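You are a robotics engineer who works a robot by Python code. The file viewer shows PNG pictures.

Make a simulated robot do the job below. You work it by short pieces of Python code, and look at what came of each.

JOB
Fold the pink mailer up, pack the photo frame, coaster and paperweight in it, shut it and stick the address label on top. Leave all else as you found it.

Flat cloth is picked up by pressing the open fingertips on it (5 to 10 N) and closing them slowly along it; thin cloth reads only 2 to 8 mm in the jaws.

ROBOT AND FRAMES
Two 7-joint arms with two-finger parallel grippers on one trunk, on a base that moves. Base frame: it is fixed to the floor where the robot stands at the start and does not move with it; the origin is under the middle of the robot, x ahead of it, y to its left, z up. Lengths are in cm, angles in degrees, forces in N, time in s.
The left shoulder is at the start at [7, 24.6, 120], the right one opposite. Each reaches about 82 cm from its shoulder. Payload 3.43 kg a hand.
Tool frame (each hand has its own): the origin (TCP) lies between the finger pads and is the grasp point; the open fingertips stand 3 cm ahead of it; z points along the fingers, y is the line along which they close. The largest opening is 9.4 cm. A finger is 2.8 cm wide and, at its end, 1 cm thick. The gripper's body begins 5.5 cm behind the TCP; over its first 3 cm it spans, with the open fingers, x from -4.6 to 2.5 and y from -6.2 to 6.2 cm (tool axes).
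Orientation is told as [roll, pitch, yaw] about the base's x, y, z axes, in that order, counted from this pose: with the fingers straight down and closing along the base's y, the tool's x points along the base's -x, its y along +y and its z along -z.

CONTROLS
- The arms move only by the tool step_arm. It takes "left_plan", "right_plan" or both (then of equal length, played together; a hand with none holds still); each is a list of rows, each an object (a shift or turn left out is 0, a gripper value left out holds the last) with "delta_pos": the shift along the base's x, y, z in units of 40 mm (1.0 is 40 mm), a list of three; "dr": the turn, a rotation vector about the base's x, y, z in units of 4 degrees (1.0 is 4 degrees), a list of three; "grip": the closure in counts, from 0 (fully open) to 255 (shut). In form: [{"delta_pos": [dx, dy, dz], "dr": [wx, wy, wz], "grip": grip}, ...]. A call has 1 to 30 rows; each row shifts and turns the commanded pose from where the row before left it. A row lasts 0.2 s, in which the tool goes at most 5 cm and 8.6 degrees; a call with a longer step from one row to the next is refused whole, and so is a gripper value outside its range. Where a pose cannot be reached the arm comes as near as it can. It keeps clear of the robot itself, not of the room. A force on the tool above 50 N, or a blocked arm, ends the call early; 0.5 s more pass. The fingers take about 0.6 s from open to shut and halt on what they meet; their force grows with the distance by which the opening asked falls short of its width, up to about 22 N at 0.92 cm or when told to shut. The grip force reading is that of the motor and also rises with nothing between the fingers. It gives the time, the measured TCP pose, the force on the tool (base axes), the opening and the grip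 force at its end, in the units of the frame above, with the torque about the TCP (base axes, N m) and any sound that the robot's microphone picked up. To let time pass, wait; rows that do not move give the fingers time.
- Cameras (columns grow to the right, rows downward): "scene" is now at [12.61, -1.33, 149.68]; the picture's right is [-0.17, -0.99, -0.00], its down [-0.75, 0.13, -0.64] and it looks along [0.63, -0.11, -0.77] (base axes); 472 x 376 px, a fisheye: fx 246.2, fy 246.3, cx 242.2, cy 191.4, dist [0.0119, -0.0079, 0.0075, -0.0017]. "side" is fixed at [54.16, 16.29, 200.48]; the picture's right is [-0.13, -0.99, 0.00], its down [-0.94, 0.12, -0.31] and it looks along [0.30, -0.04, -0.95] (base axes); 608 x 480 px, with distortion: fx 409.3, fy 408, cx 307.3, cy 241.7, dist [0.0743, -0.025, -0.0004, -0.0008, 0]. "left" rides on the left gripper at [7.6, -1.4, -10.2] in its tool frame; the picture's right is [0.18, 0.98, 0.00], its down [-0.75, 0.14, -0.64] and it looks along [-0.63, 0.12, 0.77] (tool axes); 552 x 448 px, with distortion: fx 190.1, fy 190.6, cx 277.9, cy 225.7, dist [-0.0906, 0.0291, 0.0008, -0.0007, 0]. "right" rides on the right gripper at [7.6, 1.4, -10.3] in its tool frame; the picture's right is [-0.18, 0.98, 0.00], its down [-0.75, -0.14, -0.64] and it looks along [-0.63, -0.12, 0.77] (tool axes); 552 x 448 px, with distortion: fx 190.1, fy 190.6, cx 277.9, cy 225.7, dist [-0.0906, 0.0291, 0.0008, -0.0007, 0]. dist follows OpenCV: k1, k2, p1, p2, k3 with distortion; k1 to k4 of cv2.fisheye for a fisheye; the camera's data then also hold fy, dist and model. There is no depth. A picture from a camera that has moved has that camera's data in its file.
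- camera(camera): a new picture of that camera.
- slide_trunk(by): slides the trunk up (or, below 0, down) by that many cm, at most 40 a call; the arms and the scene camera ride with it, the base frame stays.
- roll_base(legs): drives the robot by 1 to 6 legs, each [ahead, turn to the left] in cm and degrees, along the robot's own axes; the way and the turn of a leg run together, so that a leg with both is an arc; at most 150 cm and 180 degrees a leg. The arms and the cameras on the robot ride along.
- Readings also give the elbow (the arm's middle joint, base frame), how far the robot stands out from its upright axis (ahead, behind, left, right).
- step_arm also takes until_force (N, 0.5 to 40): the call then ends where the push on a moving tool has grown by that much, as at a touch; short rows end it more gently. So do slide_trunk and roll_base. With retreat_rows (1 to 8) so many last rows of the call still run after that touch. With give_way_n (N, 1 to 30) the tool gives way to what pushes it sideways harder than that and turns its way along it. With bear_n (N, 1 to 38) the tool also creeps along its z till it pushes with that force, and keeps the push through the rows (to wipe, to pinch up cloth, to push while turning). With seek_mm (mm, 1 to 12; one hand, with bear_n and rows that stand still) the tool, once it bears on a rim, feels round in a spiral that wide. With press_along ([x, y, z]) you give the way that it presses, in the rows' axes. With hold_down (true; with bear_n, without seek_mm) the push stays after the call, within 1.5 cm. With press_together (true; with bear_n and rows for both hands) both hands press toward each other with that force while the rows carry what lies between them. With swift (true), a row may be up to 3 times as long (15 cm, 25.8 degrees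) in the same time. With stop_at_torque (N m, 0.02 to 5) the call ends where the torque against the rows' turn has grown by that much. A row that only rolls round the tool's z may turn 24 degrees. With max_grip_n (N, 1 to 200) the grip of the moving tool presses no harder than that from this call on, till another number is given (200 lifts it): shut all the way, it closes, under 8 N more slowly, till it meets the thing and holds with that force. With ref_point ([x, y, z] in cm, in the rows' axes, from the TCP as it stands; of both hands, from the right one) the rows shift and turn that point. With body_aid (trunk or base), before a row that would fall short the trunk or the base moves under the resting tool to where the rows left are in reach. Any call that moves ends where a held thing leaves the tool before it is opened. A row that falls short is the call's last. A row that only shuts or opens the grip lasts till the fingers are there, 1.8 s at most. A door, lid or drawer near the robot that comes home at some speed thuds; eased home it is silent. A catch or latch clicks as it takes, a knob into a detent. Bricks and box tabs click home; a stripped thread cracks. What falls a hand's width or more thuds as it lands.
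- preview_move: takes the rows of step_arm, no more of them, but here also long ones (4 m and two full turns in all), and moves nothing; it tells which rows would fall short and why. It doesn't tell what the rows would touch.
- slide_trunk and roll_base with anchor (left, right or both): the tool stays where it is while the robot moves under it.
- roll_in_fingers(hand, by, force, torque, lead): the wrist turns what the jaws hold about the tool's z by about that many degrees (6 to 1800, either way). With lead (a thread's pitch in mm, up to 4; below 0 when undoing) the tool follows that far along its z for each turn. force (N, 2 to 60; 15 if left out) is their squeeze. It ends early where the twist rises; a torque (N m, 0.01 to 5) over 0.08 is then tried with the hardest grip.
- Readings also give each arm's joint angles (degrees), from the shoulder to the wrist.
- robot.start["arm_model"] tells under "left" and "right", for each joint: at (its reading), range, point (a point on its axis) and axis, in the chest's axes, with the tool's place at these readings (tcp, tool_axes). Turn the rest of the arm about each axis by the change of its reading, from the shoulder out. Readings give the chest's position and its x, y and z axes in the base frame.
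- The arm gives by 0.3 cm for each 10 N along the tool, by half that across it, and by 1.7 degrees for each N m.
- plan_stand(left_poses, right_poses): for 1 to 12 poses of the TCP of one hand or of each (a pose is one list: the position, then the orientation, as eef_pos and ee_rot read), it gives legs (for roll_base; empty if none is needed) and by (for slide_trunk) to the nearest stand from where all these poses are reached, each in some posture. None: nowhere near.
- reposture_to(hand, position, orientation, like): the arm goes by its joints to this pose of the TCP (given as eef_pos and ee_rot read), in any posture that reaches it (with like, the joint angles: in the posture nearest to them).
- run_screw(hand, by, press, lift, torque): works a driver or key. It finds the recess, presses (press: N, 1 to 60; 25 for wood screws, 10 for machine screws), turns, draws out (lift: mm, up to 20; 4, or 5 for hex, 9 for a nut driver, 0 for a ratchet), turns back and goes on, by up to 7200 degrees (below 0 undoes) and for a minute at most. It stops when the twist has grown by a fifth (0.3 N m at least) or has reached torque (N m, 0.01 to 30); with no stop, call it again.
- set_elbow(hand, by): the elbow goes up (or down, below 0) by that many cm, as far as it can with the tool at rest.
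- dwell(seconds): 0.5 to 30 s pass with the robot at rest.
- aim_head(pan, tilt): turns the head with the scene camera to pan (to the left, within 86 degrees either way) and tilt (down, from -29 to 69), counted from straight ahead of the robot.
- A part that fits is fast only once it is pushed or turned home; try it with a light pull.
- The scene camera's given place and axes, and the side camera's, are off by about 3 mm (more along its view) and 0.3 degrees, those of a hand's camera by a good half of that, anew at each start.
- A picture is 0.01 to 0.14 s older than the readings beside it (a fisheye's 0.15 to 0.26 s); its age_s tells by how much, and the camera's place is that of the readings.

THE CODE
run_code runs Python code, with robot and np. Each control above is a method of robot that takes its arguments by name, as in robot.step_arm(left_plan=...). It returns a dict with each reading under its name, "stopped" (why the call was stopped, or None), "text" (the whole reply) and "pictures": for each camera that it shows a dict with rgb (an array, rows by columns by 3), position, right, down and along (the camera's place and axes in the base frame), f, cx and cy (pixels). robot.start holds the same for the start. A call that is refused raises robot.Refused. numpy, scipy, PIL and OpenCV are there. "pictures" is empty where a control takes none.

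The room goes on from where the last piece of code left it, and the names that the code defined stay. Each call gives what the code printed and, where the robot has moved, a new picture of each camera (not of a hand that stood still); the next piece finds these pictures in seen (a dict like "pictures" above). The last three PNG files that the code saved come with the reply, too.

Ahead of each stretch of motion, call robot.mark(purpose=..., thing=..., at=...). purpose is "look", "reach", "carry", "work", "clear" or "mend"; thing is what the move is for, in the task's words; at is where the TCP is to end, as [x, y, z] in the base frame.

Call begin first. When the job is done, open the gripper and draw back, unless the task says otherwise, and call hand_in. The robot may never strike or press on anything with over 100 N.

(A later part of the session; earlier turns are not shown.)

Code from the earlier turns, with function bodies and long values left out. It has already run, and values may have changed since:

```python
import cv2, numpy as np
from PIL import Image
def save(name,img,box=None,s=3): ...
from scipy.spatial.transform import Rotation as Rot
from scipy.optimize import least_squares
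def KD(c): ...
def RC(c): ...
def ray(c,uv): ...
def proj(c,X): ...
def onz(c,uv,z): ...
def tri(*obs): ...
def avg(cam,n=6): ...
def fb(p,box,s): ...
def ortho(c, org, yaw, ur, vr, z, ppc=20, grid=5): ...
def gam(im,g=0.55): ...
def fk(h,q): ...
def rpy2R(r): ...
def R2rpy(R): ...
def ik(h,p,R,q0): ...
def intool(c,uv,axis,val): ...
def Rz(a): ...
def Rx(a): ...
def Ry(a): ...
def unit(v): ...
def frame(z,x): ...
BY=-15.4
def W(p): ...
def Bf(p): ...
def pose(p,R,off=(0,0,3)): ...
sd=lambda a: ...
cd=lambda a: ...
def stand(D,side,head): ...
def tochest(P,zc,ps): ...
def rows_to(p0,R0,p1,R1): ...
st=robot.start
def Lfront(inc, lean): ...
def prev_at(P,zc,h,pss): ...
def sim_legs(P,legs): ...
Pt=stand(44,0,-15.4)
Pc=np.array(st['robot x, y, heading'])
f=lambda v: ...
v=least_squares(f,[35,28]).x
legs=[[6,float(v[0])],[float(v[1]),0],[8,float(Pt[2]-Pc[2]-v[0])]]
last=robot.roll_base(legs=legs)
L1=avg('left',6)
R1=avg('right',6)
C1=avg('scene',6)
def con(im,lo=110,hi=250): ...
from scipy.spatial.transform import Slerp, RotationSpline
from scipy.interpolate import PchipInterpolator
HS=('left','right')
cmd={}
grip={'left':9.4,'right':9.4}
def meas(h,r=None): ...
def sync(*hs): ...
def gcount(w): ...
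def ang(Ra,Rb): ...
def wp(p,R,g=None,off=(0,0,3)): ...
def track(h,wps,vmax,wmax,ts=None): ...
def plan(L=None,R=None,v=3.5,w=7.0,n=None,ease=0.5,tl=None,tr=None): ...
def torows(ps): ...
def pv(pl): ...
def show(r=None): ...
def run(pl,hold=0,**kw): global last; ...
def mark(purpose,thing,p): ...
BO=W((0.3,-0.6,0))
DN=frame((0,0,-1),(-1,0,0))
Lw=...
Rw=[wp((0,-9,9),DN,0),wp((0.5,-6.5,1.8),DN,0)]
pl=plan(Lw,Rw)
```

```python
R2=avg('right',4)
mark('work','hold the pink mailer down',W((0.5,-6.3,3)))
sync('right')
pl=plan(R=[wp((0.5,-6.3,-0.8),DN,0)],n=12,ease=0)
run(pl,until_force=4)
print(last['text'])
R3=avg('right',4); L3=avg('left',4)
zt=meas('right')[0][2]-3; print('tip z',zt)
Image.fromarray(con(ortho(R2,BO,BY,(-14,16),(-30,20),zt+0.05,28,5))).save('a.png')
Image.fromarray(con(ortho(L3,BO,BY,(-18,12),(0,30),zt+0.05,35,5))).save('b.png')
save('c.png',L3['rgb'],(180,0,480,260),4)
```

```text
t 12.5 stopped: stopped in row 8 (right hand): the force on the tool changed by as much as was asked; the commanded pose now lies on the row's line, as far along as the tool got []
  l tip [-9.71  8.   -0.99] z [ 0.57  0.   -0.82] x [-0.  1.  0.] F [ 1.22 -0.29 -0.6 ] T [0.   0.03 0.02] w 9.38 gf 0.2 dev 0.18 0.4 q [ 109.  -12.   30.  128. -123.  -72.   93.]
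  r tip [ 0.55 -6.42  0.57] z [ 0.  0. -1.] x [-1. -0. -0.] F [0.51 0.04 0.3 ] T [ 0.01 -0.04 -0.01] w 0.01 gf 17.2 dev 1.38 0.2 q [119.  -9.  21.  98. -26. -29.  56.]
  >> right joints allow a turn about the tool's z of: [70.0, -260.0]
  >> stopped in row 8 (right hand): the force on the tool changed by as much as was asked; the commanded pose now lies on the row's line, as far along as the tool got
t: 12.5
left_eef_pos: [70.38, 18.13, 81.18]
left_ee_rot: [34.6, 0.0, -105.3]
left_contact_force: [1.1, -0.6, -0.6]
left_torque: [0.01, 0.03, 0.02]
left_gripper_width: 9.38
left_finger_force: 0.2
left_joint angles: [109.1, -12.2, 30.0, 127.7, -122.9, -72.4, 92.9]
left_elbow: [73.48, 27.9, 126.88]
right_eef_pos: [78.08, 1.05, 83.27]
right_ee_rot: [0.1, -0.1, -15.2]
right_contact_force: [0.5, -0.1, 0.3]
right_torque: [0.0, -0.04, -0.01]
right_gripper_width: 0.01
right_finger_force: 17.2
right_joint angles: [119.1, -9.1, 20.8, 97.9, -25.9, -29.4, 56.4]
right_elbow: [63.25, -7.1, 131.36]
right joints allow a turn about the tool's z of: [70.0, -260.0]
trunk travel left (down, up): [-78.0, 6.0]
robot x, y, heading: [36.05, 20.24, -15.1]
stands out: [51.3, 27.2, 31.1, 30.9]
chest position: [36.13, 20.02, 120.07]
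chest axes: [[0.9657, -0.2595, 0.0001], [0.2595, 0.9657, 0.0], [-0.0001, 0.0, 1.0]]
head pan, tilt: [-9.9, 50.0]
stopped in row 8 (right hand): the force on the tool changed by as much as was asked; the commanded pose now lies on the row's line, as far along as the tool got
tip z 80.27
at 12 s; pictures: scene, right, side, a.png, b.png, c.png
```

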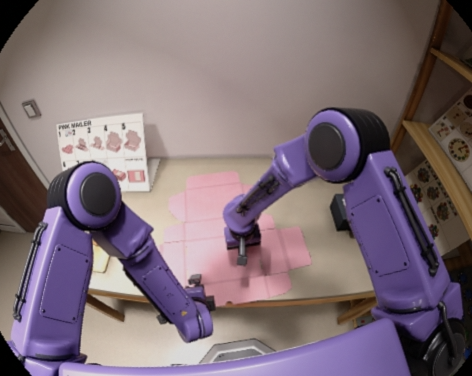

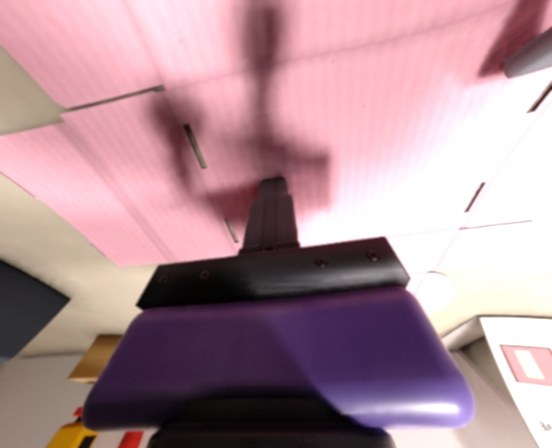

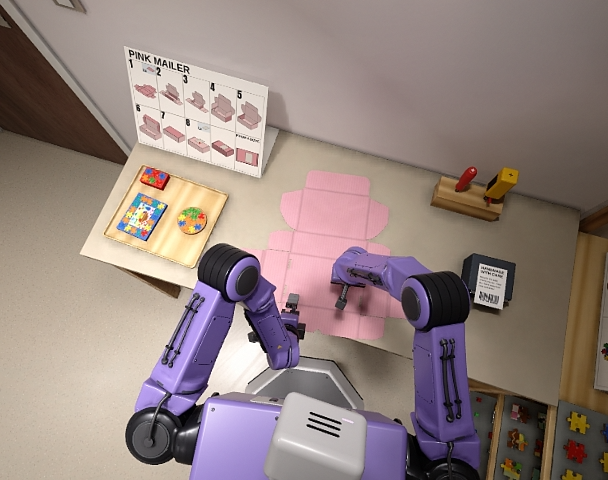

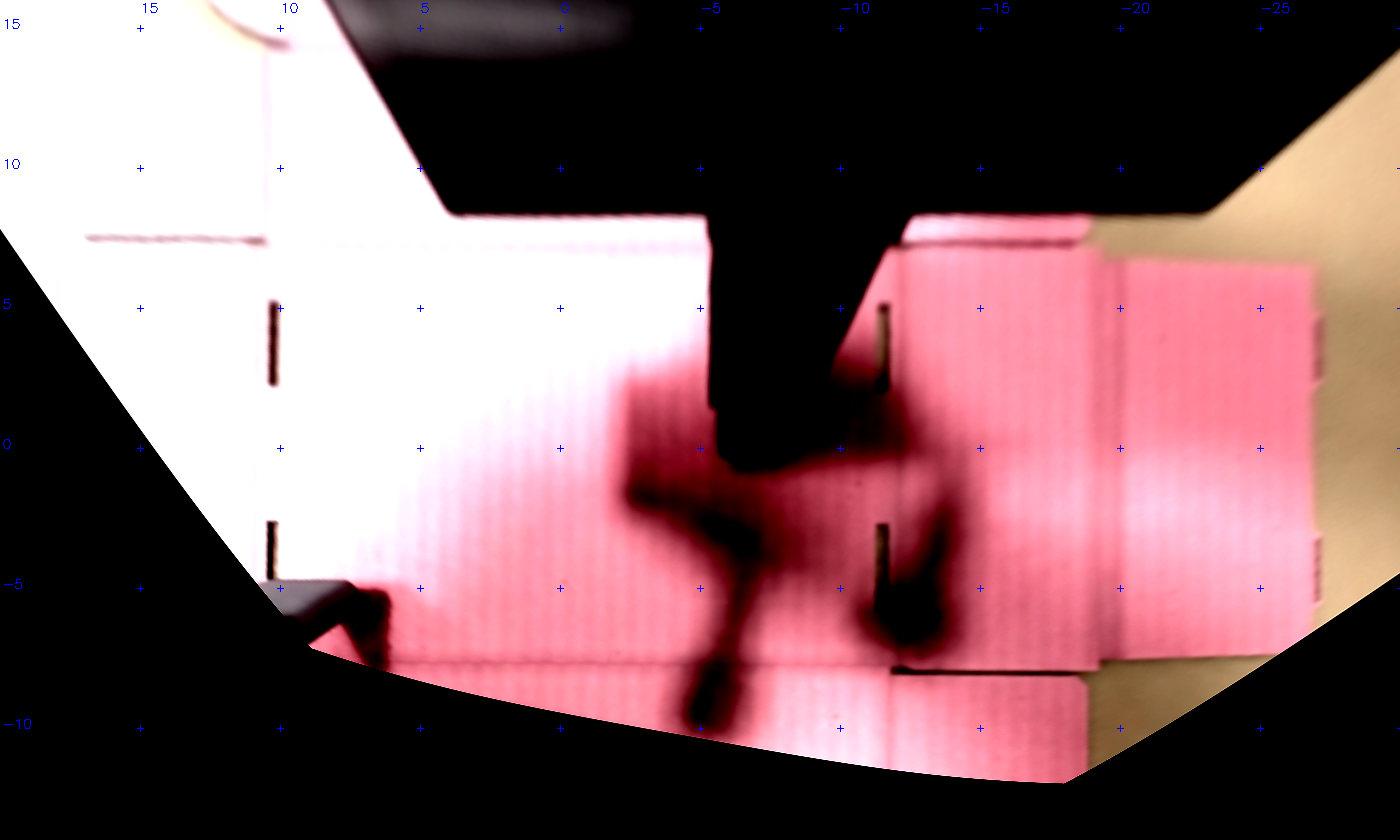

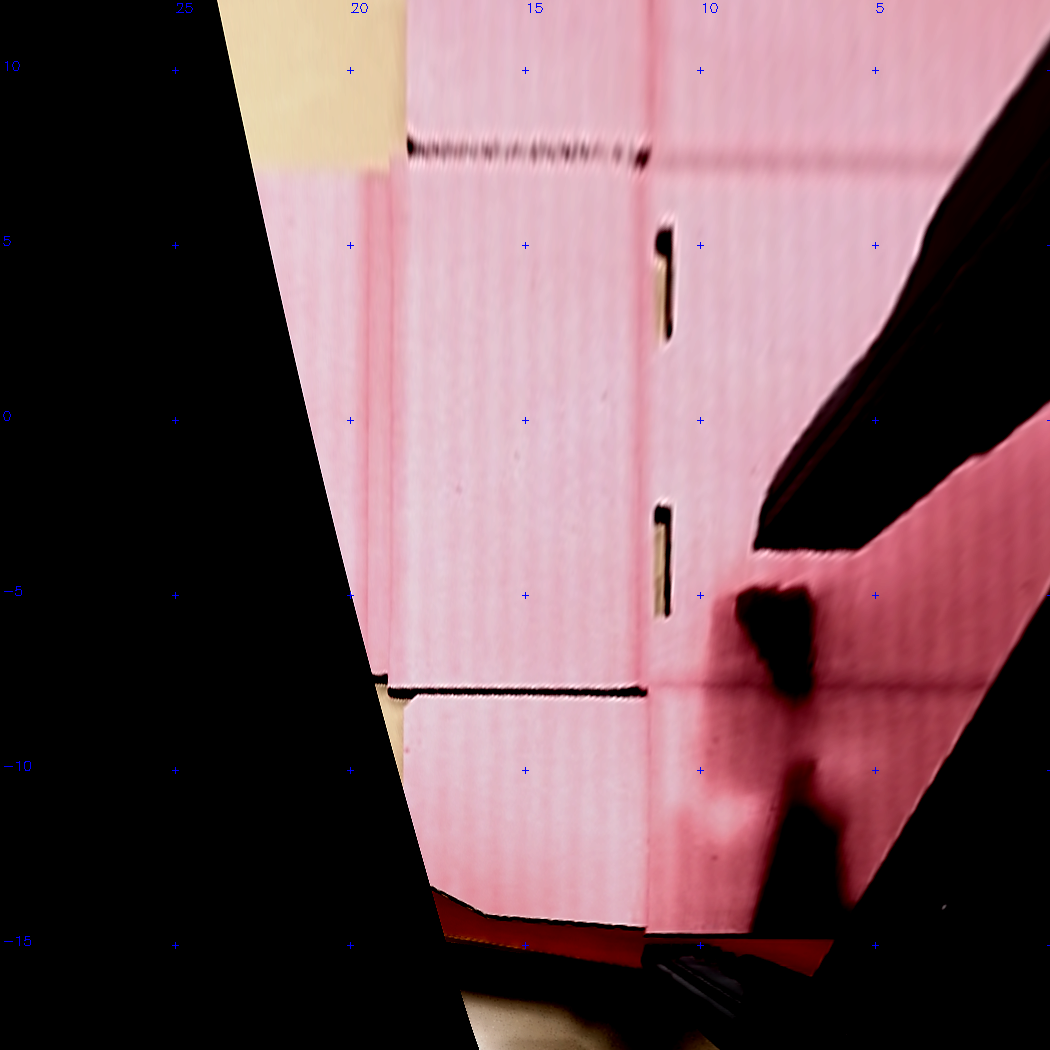

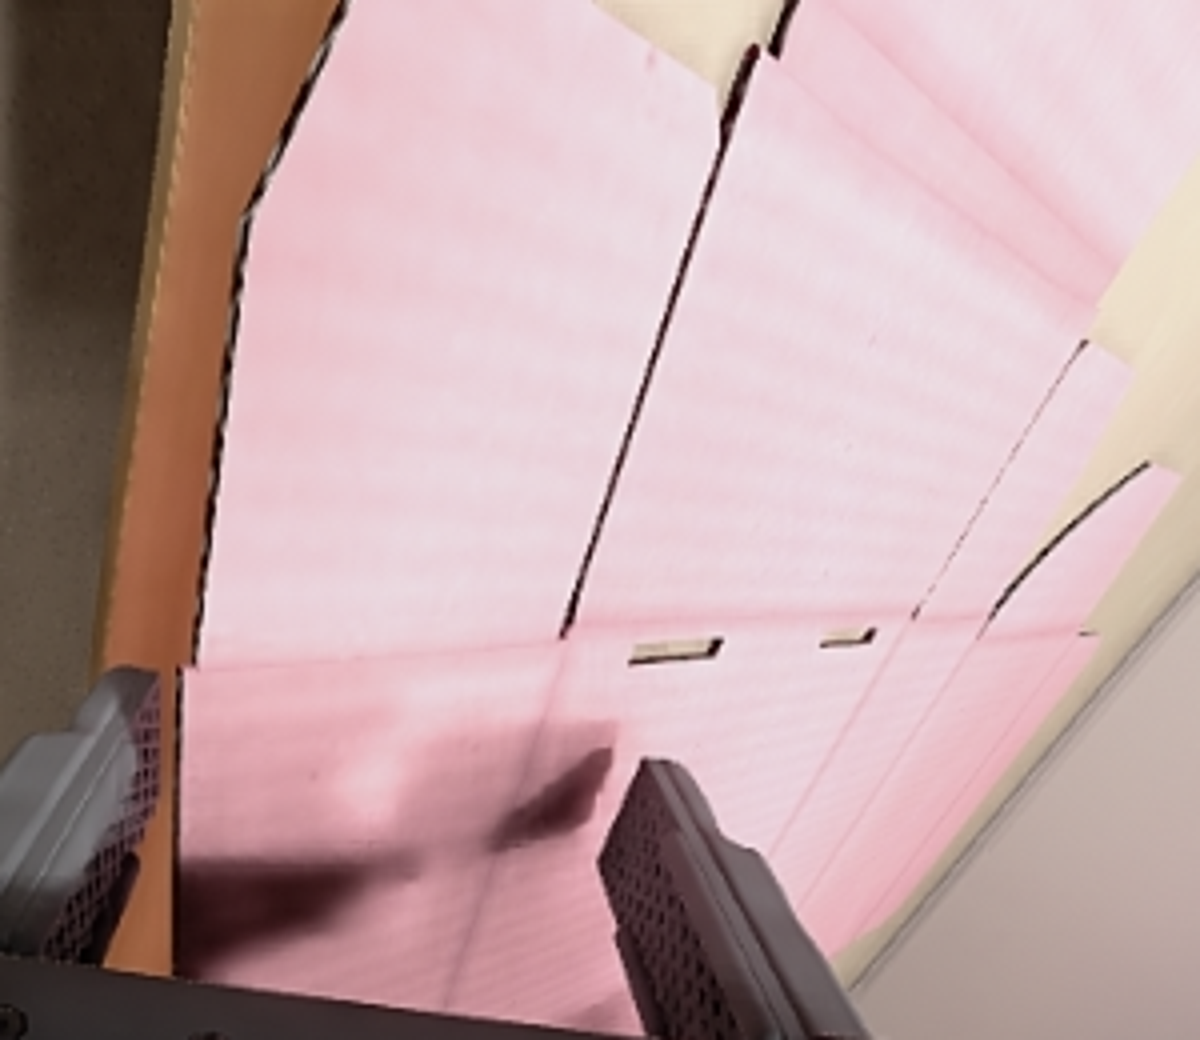

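```python
BO=W((-0.1,-0.2,0)); BO[2]=80.0
last=robot.step_arm(right_plan=[{'grip':255}]*2,bear_n=6,hold_down=True); sync('right'); show()
HF=np.array([-7.55,0.1])
def front_wp(al,g):
    inc=float(np.clip(90-al,0,35)); e=np.array([-cd(al),sd(al)]); nrm=np.array([-sd(al),-cd(al)])
    if al<=55: T=HF+7.2*e+0.1*nrm+(2.7-0.2*al/55)*np.array([sd(inc),-cd(inc)])
    else: T=HF+4.7*e+0.1*nrm
    return wp((T[0],8.2,T[1]),Lfront(inc,0),g,(0,-g/2,3))
als=[0,10,20,30,40,50,60,70,80,90,100,108]
Lw=[front_wp(a,float(np.interp(a,[0,20,70],[9.4,9.4,4.0]))) for a in als]
pl=plan(Lw,v=1.0,w=3.5,ease=0.3)
if pv(pl):
    mark('work','fold the front wall of the pink mailer up',Lw[-1][0]); run(pl,until_force=9)
```

```text
t 13.0 stopped: None []
  l tip [-9.63  8.32 -1.13] z [ 0.57  0.   -0.82] x [-0.  1.  0.] F [-0.82  0.71 -0.4 ] T [-0.01  0.03  0.  ] w 9.38 gf 0.1 dev 0.12 0.4 q [ 109.  -12.   30.  128. -123.  -72.   93.]
  r tip [ 0.64 -6.23  0.27] z [ 0.  0. -1.] x [-1. -0. -0.] F [-0.3   1.47  5.1 ] T [0.05 0.07 0.  ] w 0.01 gf 17.2 dev 0.00 0.0 q [119.  -9.  21.  98. -26. -29.  56.]
  >> right joints allow a turn about the tool's z of: [70.0, -260.0]
preview(19 rows): every row is in reach
t 18.7 stopped: None []
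  l tip [-4.17  8.07  4.43] z [-0.01  0.   -1.  ] x [ 0.  1. -0.] F [ 0.25  0.59 -1.  ] T [-0.    0.04  0.  ] w 4.1 gf 0.0 dev 0.22 0.3 q [117.  12.  39. 111. -60. -49.   0.]
  r tip [ 0.6  -6.25  0.27] z [ 0.  0. -1.] x [-1.  0.  0.] F [-0.29 -1.22  6.  ] T [-0.02  0.03  0.02] w 0.01 gf 17.2 dev 0.04 0.4 q [119.  -9.  21.  98. -26. -30.  57.]
  >> left joints allow a turn about the tool's z of: [180.0, -170.0]
at 19 s; pictures: scene, left, side
```

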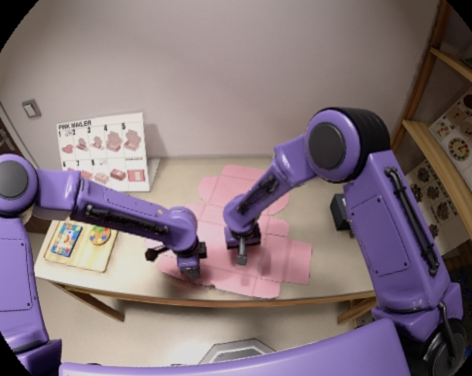

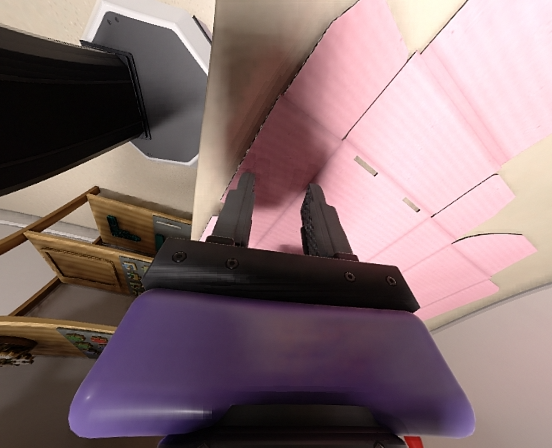

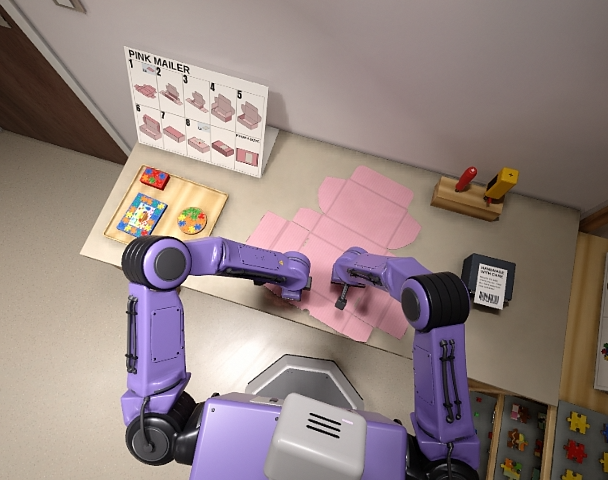

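```python
L4=avg('left',4); R4=avg('right',4); S4=avg('side',4); C4=avg('scene',4)
Image.fromarray(ortho(S4,BO,BY,(-25,45),(-45,35),80.15,15,5)).save('a.png')
save('b.png',L4['rgb'],(150,0,552,300),3.3)
save('c.png',R4['rgb'],(0,0,552,300),2.5)
```

```text
at 19 s; pictures: a.png, b.png, c.png
```

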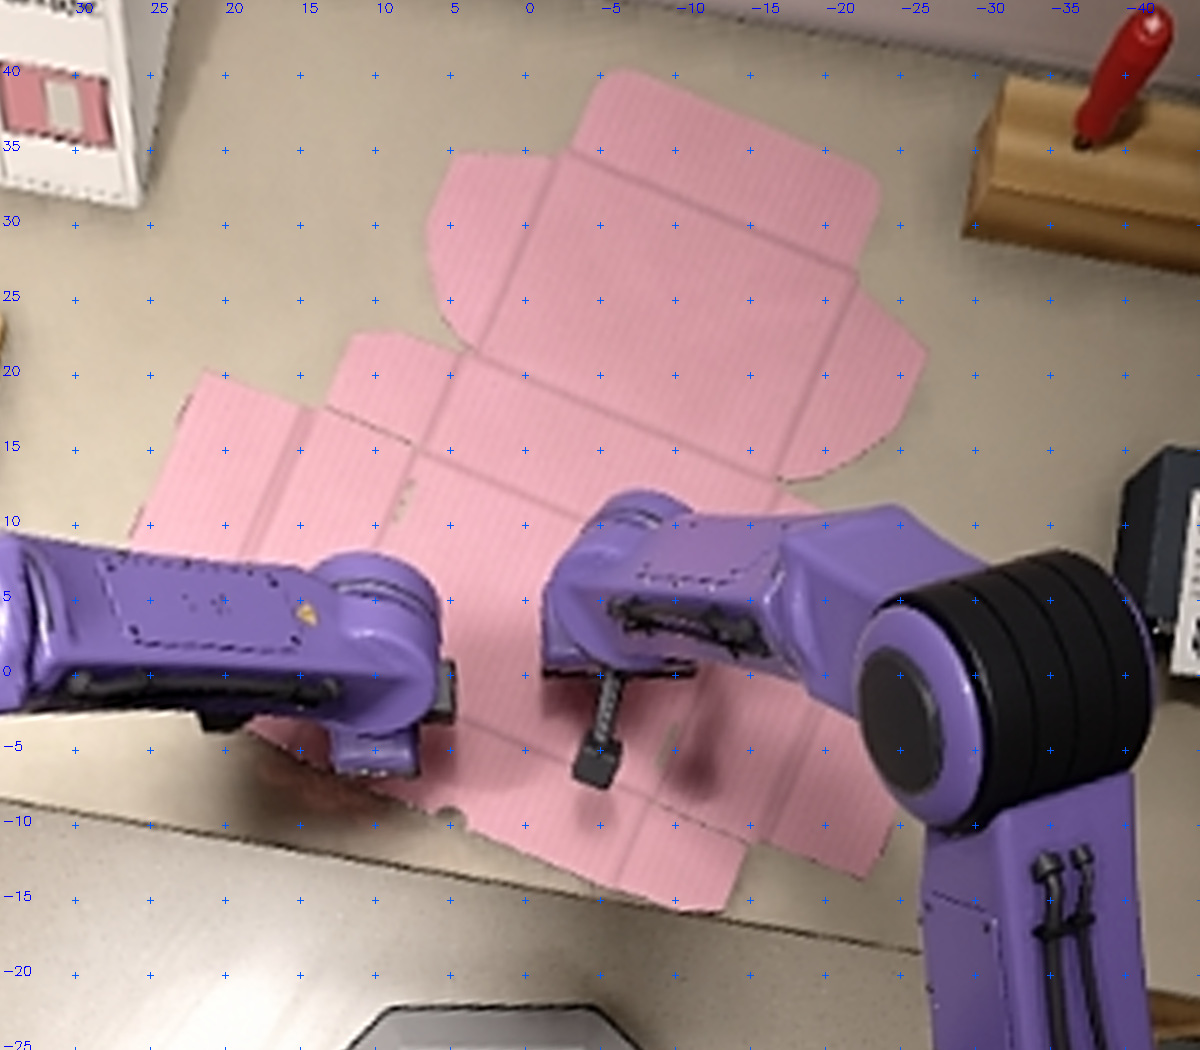

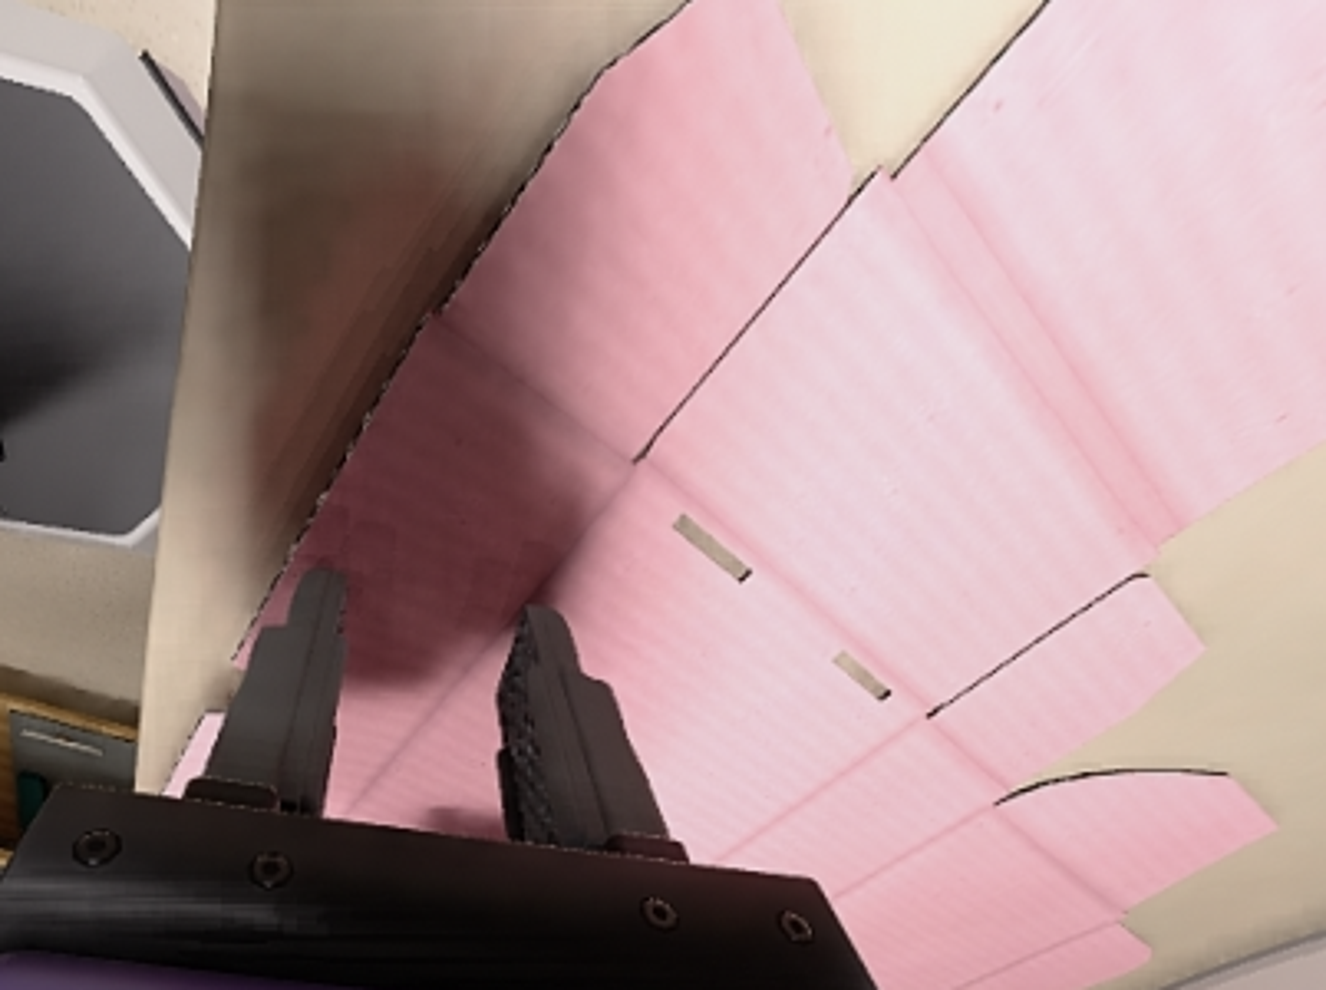

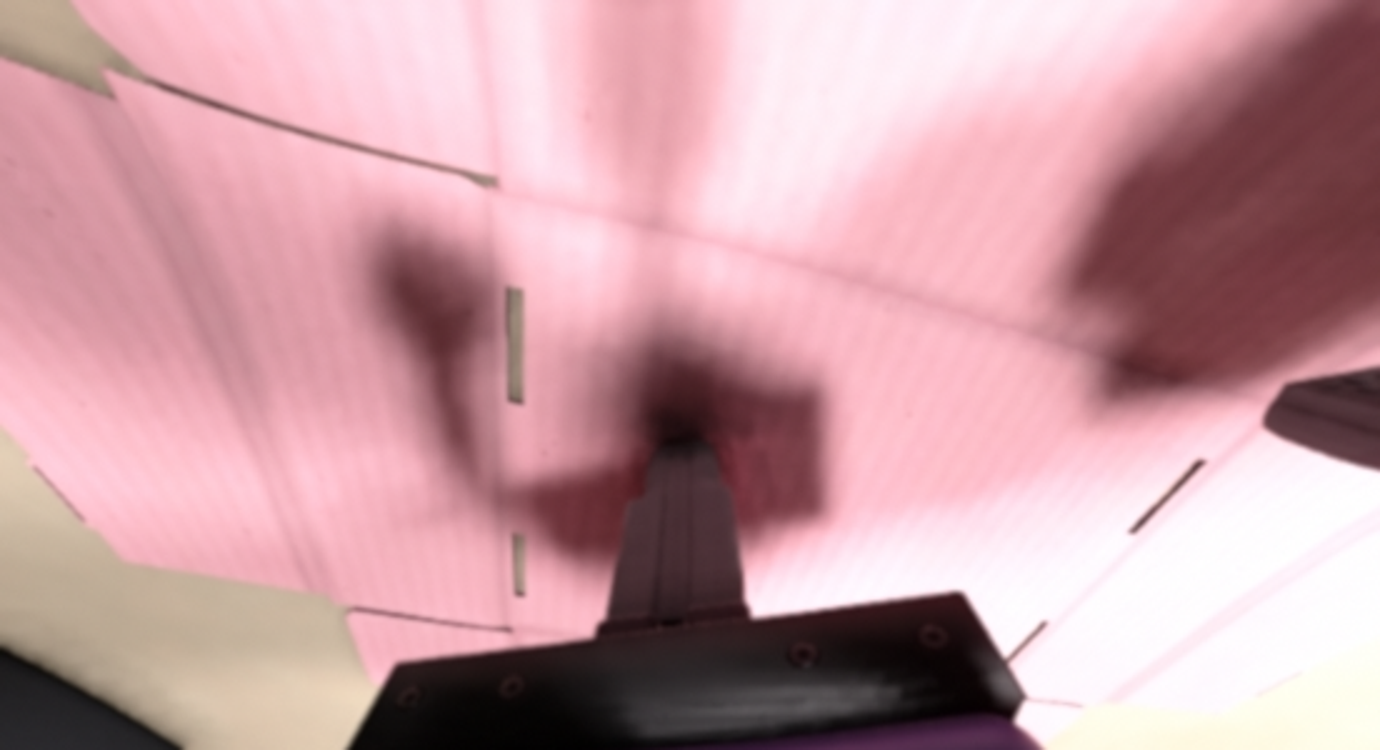

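```python
A_,B_=7.55,11.7; HW=7.2
PAN={}  # name: (parent, hinge point, hinge axis, outline in flat coords)
PAN['base']=(None,None,None,[(-A_,-B_),(A_,-B_),(A_,B_),(-A_,B_)])
PAN['front']=('base',(-A_,0),(0,1,0),[(-A_,-11.45),(-A_-HW,-11.45),(-A_-HW,11.45),(-A_,11.45)])
PAN['back']=('base',(A_,0),(0,-1,0),[(A_,-11.45),(A_+7.3,-11.45),(A_+7.3,11.45),(A_,11.45)])
PAN['lid']=('back',(14.85,0),(0,-1,0),[(14.85,-10.6),(29.75,-10.6),(29.75,10.6),(14.85,10.6)])
PAN['tuck']=('lid',(29.75,0),(0,-1,0),[(29.75,-10.3),(35,-10.2),(36.2,-9.7),(36.6,-8.6),(36.6,8.6),(36.2,9.7),(35,10.2),(29.75,10.3)])
for s,n in ((1,'L'),(-1,'R')):
    PAN['fe'+n]=('front',(0,s*11.45),(s,0,0),[(-7.85,s*11.45),(-7.85,s*18.5),(-13.1,s*18.5),(-14.25,s*16.2),(-14.55,s*11.45)])
    PAN['be'+n]=('back',(0,s*11.45),(s,0,0),[(7.85,s*11.45),(7.85,s*18.5),(13.1,s*18.5),(14.25,s*16.2),(14.55,s*11.45)])
    PAN['out'+n]=('base',(0,s*B_),(s,0,0),[(-7.65,s*B_),(-7.65,s*18.85),(7.65,s*18.85),(7.65,s*B_)])
    PAN['top'+n]=('out'+n,(0,s*18.85),(s,0,0),[(-7.35,s*18.85),(-7.35,s*19.65),(7.35,s*19.65),(7.35,s*18.85)])
    PAN['in'+n]=('top'+n,(0,s*19.65),(s,0,0),[(-7.3,s*19.65),(-7.05,s*26.7),(7.05,s*26.7),(7.3,s*19.65)])
    PAN['dust'+n]=('lid',(0,s*10.6),(s,0,0),[(15.1,s*10.6),(15.9,s*12.8),(17.6,s*14.7),(21,s*16.8),(23,s*17.1),(26.9,s*17.0),(29.2,s*10.6)])
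state={'x':BO[0],'y':BO[1],'z':80.0,'yaw':BY,'pitch':0.,'roll':0.}
for k in PAN:
    if k!='base': state[k]=0.
def pT(name,s):
    if name=='base': return Rz(s['yaw'])@Ry(s['pitch'])@Rx(s['roll']),np.array([s['x'],s['y'],s['z']])
    par,hp,ax,_=PAN[name]; R,t=pT(par,s); hp=np.array([hp[0],hp[1],0.09])
    Ri=Rot.from_rotvec(np.array(ax)*np.radians(s[name])).as_matrix(); return R@Ri,R@(hp-Ri@hp)+t
def mp(name,uv,s=None,w=0.17):
    R,t=pT(name,s or state); uv=np.array(uv,float).reshape(-1,2); return np.c_[uv,np.full(len(uv),w)]@R.T+t
def overlay(c,s=None,box=None,sc=2.5,names=None,g=1.0):
    im=c['rgb'] if g==1 else gam(c['rgb'],g); box=box or (0,0,im.shape[1],im.shape[0])
    im=np.array(Image.fromarray(im[box[1]:box[3],box[0]:box[2]]).resize((int((box[2]-box[0])*sc),int((box[3]-box[1])*sc)),Image.BICUBIC))
    pol=[(n,PAN[n][3]) for n in (names if names is not None else PAN)]
    if names is None or 'base' in names: pol+=[('base',[(a*2.4,b*10.8),(a*5.5,b*10.8),(a*5.5,b*11.3),(a*2.4,b*11.3)]) for a in (1,-1) for b in (1,-1)]
    for n,o in pol:
        o=np.array(o+[o[0]],float); pts=np.concatenate([np.linspace(o[i],o[i+1],max(2,int(np.linalg.norm(o[i+1]-o[i])*2.5))) for i in range(len(o)-1)])
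        X=mp(n,pts,s); Y=(X-c['position'])@RC(c).T; uv=proj(c,X)
        for p,y in zip(uv,Y):
            if np.isfinite(p).all() and (c['model']=='fisheye' or np.hypot(y[0],y[1])<2.1*y[2]):
                cv2.circle(im,(int((p[0]-box[0]+.5)*sc),int((p[1]-box[1]+.5)*sc)),1,(0,160,0),-1)
    return im
def ov(fn,*a,**k): Image.fromarray(overlay(*a,**k)).save(fn)
def fit(obs,free,s=None,apply=True):
    s=dict(s or state)
    def f(v):
        s.update(zip(free,v)); return np.concatenate([proj(c,mp(n,p,s))[0]-np.array(uv) for c,n,p,uv in obs])
    r=least_squares(f,[s[k] for k in free],loss='soft_l1',f_scale=2); e=f(r.x).reshape(-1,2)
    print({k:round(s[k],2) for k in free},'res',np.linalg.norm(e,axis=1).round(1))
    if apply: state.update(s)
    return s
l=lambda p:fb(p,(150,0),3.3); r_=lambda p:fb(p,(0,0),2.5)
obs=[(L4,'base',(-3.95,11.05),l((712,548))),(L4,'base',(3.95,11.05),l((862,675))),(L4,'base',(-7.6,11.5),l((636,460))),(L4,'base',(7.7,11.5),l((928,716))),
 (L4,'outL',(-7.65,18.85),l((880,168))),(L4,'feL',(-14.25,16.2),l((604,68))),(L4,'front',(-14.75,11.45),l((425,312))),(L4,'beL',(13.1,18.5),l((1205,650))),(L4,'dustL',(26.9,17),l((1278,828))),
 (R4,'base',(-3.95,-11.05),r_((515,349))),(R4,'base',(3.95,-11.05),r_((519,566))),(R4,'base',(-3.95,11.05),r_((1168,496))),(R4,'outR',(-7.65,-18.85),r_((104,68))),(R4,'inR',(7.05,-26.7),r_((122,560))),(R4,'base',(-7.7,-11.5),r_((497,182)))]
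state['yaw']=-38
fit(obs,['x','y','yaw','front'])
ov('a.png',L4,box=(150,0,552,300),sc=3.3); ov('b.png',S4,box=(230,150,440,360),sc=5); ov('c.png',C4,box=(130,150,330,310),sc=6)
```

```text
{'x': np.float64(82.14), 'y': np.float64(4.82), 'yaw': np.float64(-38.3), 'front': np.float64(19.03)} res [1.6 1.2 2.5 0.8 4.4 1.9 1.6 0.9 2.1 4.1 3.1 6.1 3.8 1.6 4.4]
at 19 s; pictures: a.png, b.png, c.png
```

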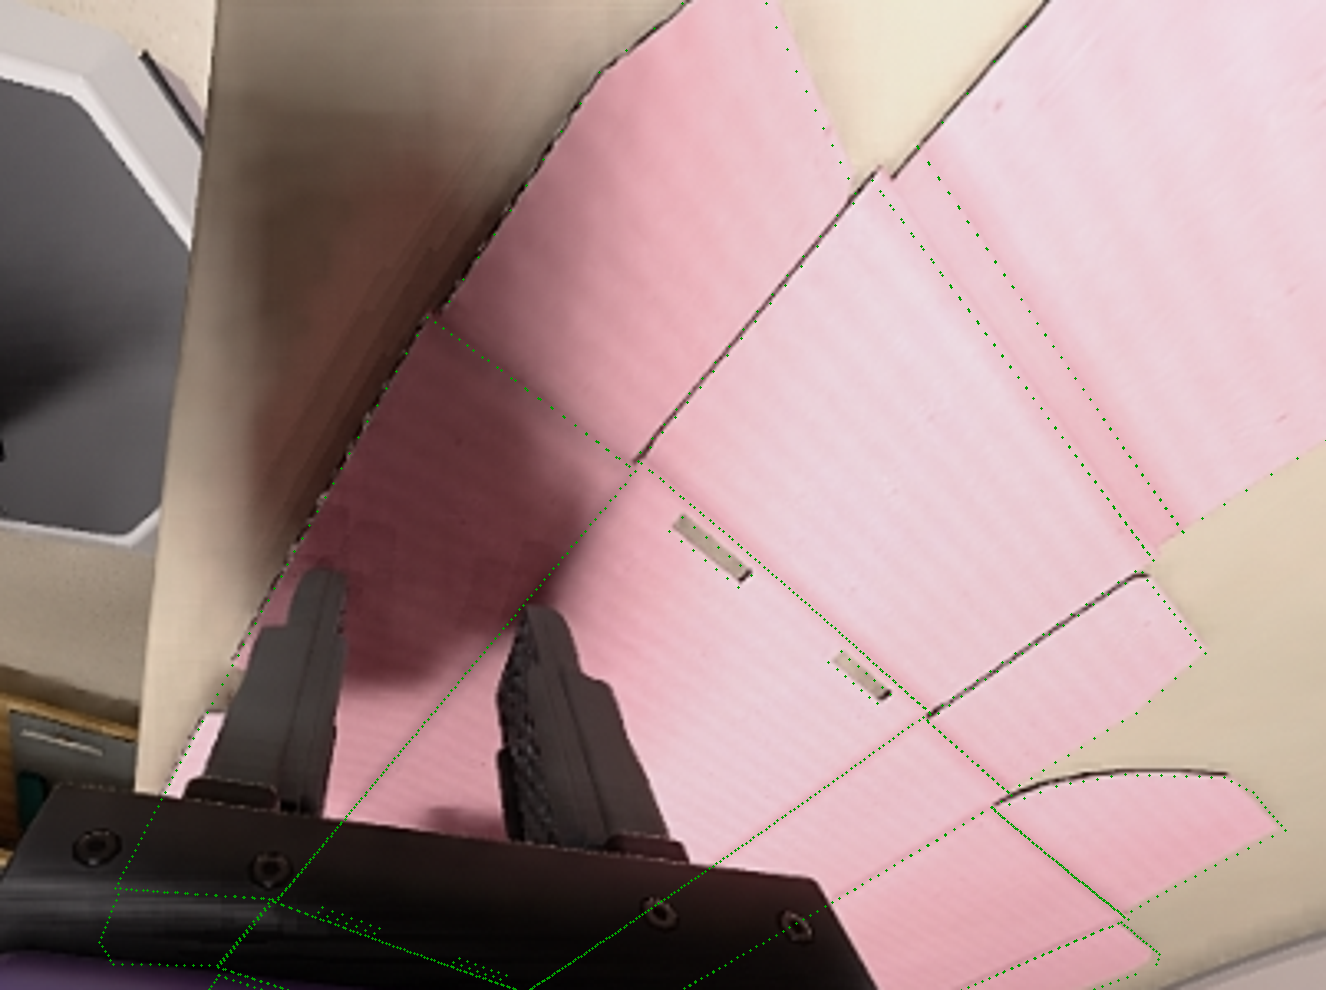

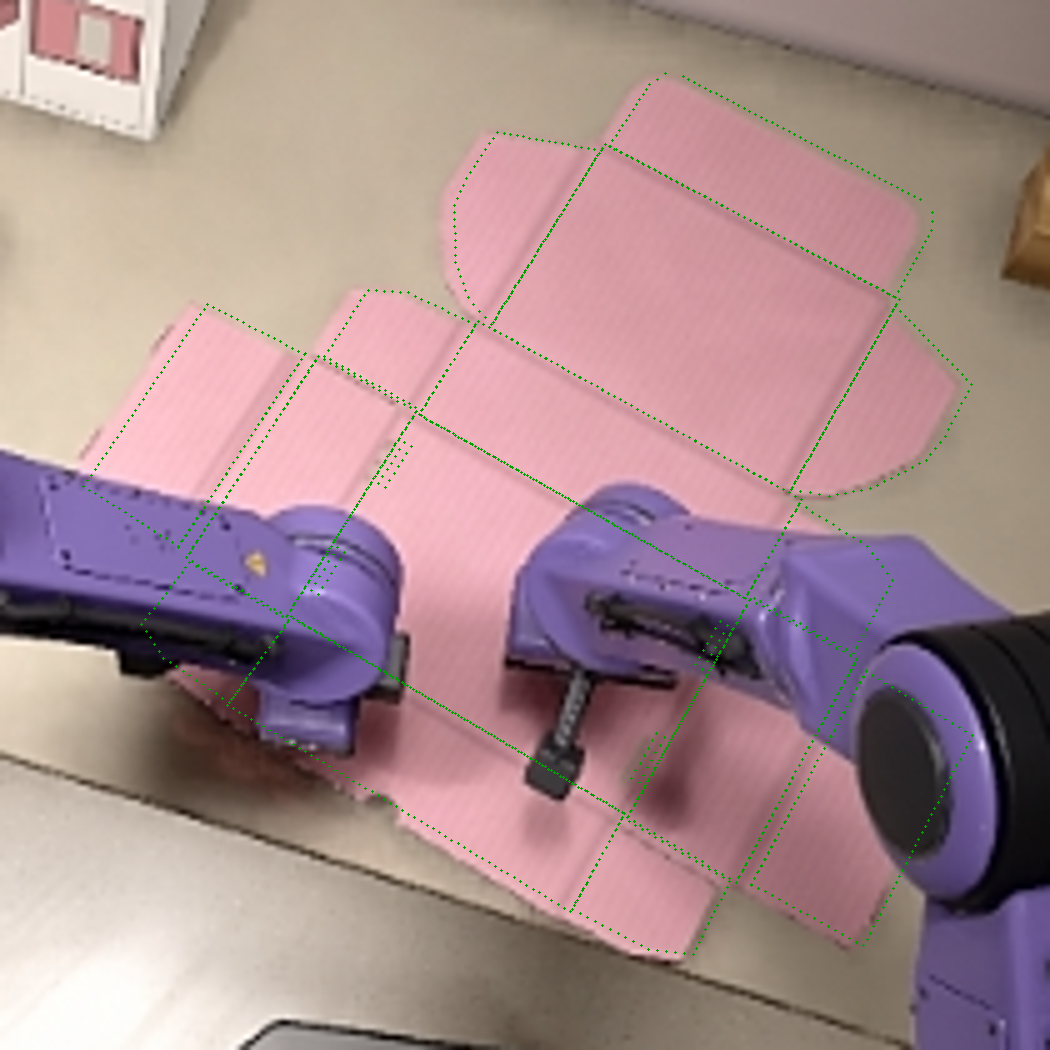

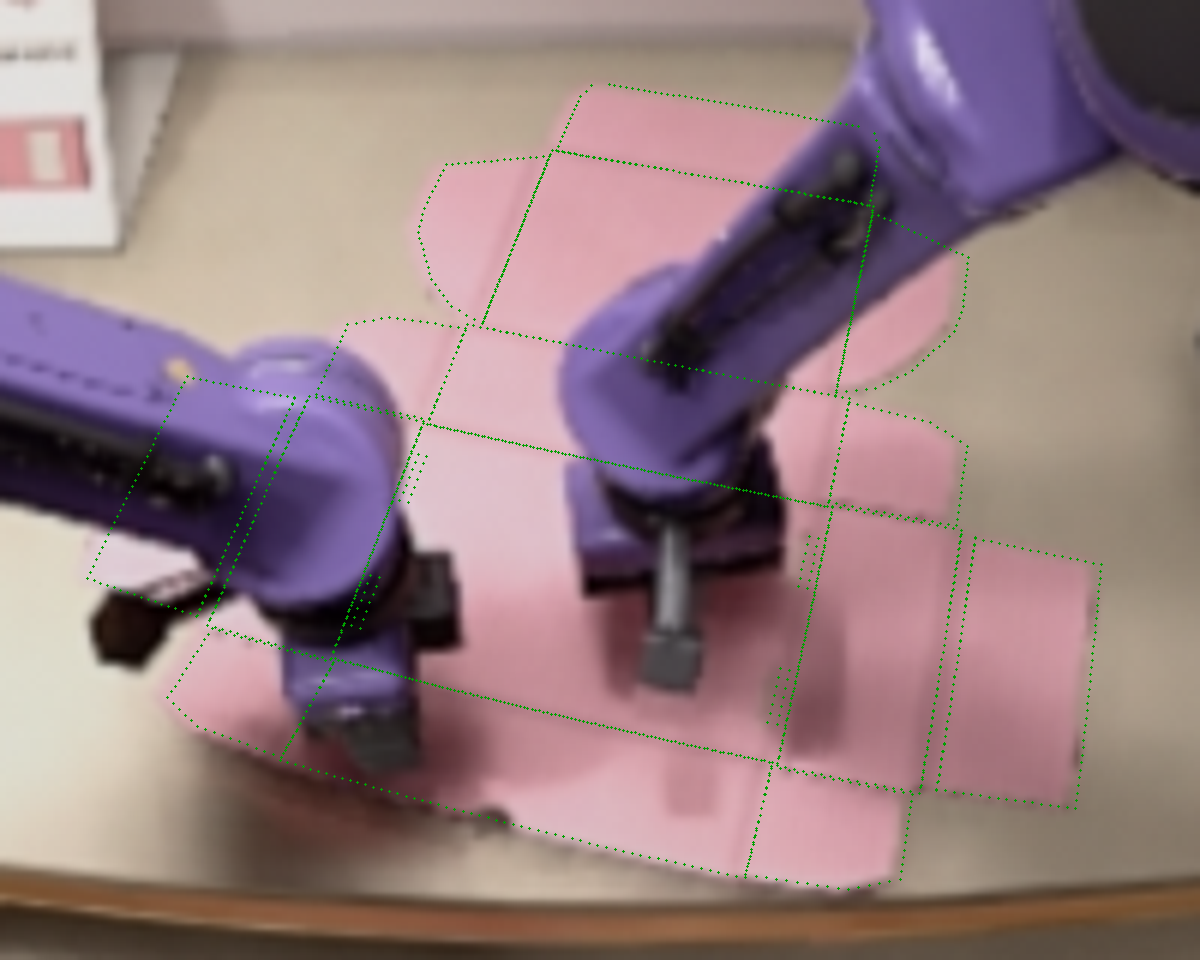

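```python
BO0=BO.copy(); BY0=BY
def useframe(s=None):
    global BO,BY
    s=s or state; BO=np.array([s['x'],s['y'],80.0]); BY=s['yaw']
goal=dict(state); g_=W((-1,0,0)); goal.update(x=g_[0],y=g_[1],yaw=-15.4)
useframe(goal)
Lw=[wp((-13,8,8),Lfront(18,0),8,(0,-4.0,3)),wp((-18.5,8,7),Lfront(35,0),9.4,(0,-4.7,3))]
useframe(); sync()
print('R tip in blank frame',Bf(meas('right')[0]))
p0=meas('right')
Rw=[(p0[0]+np.array([0,0,0.9]),p0[1],0.5),wp((1.5,-5.3,1.2),DN,9.0),wp((1.5,-5.3,0.5),DN,9.0)]
pl=plan(Lw,Rw,tr=[0.2,0.8,1.0],n=9)
if pv(pl):
    mark('mend','pink mailer: slide it back square',Rw[-1][0]); run(pl)
    last=robot.step_arm(right_plan=[{}]*2,bear_n=8); sync('right'); show()
    zt=meas('right')[0][2]-83
    useframe(goal)
    pl=plan(R=[wp((1.5,-5.3,zt),DN)],n=9)
    mark('mend','pink mailer: slide it back square',pl['right'][-1][0]); run(pl,bear_n=8)
    state.update(goal)
    L5=avg('left',3); R5=avg('right',3); S5=avg('side',3)
    ov('a.png',L5,sc=2.2); ov('b.png',R5,box=(0,0,552,300),sc=2.5); ov('c.png',S5,box=(220,150,440,360),sc=5)
```

```text
R tip in blank frame [-0.88 -5.52  3.27]
preview(9 rows): left hand would fall short: row 7, 8, 9 (row 7: joint 4 at its end (1 is at the shoulder); short by 0.6 cm and 1.0 degrees; the last pose is in reach with the trunk moved by -30.0 cm; with body_aid the robot looks for a place from which the rows are in reach)
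at 19 s; pictures: scene, side
```

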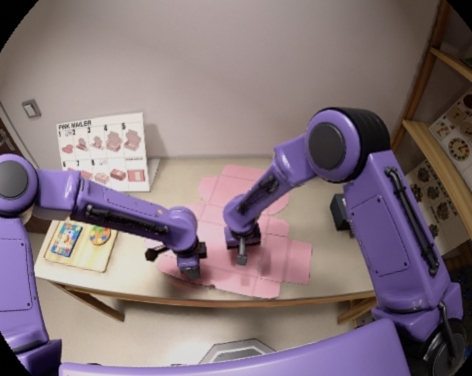

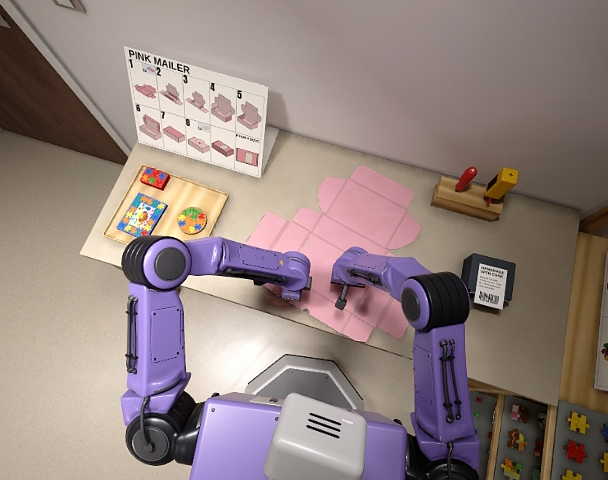

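```python
goal=dict(state); g_=BO0+Rz(BY0)@np.array([0.5,0,0]); goal.update(x=g_[0],y=g_[1],yaw=-15.4)
useframe(goal)
Lw=[wp((-12.5,8,6.5),Lfront(15,0),8,(0,-4.0,3)),wp((-17.0,8,4.6),Lfront(35,0),9.4,(0,-4.7,3))]
useframe(); sync()
pl=plan(Lw,Rw,tr=[0.2,0.8,1.0],n=9)
if pv(pl):
    mark('mend','pink mailer: slide it back square',Rw[-1][0]); run(pl)
    last=robot.step_arm(right_plan=[{}]*2,bear_n=8); sync('right'); show()
    zt=meas('right')[0][2]-83
    useframe(goal)
    pl=plan(R=[wp((1.5,-5.3,zt),DN)],n=9)
    mark('mend','pink mailer: slide it back square',pl['right'][-1][0]); run(pl,bear_n=11,hold_down=True)
    state.update(goal)
    L5=avg('left',3); R5=avg('right',3); S5=avg('side',3)
    ov('a.png',L5,sc=2.2); ov('b.png',R5,box=(0,0,552,300),sc=2.5); ov('c.png',S5,box=(220,150,440,360),sc=5)
```

```text
preview(9 rows): every row is in reach
t 20.9 stopped: None []
  l tip [-18.7    2.6    7.52] z [ 0.53  0.22 -0.82] x [-0.39  0.92  0.  ] F [ 0.31  0.25 -0.5 ] T [0.03 0.01 0.03] w 9.38 gf 0.1 dev 0.27 0.2 q [ 128.  -12.   41.  142. -112.  -69.   93.]
  r tip [ 1.35 -5.37  0.24] z [-0.  0. -1.] x [-1. -0.  0.] F [-1.83  0.21  3.  ] T [ 0.02  0.02 -0.02] w 8.98 gf 0.0 dev 0.31 0.3 q [118. -11.  17.  93. -15. -31.  69.]
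  >> left joints allow a turn about the tool's z of: [30.0, -160.0]
  >> right joints allow a turn about the tool's z of: [60.0, -280.0]
t 21.5 stopped: None []
  l tip [-18.66   2.61   7.53] z [ 0.52  0.22 -0.82] x [-0.39  0.92  0.  ] F [-0.88 -0.82 -0.2 ] T [-0.01 -0.02  0.02] w 9.38 gf 0.0 dev 0.28 0.2 q [ 128.  -12.   41.  142. -112.  -69.   93.]
  r tip [ 1.37 -5.36  0.24] z [-0.  0. -1.] x [-1. -0.  0.] F [-1.28 -0.63  8.4 ] T [-0.03 -0.01 -0.01] w 8.98 gf 0.1 dev 0.00 0.0 q [118. -11.  17.  93. -15. -31.  69.]
  >> right joints allow a turn about the tool's z of: [60.0, -280.0]
t 23.7 stopped: None []
  l tip [-13.11   8.12   7.53] z [ 0.57  0.   -0.82] x [-0.  1.  0.] F [-0.48 -0.13 -0.2 ] T [0.01 0.   0.01] w 9.38 gf 0.1 dev 0.27 0.2 q [ 128.  -12.   41.  142. -112.  -69.   93.]
  r tip [ 1.84 -5.34  0.38] z [ 0.01 -0.   -1.  ] x [-1.    0.01 -0.01] F [ 3.38 -2.49  9.4 ] T [ 0.31  0.02 -0.14] w 8.89 gf 0.0 dev 0.35 0.6 q [117. -10.  21.  93. -22. -32.  55.]
  >> right joints allow a turn about the tool's z of: [60.0, -260.0]
at 24 s; pictures: scene, right, left, side, a.png, b.png, c.png
```

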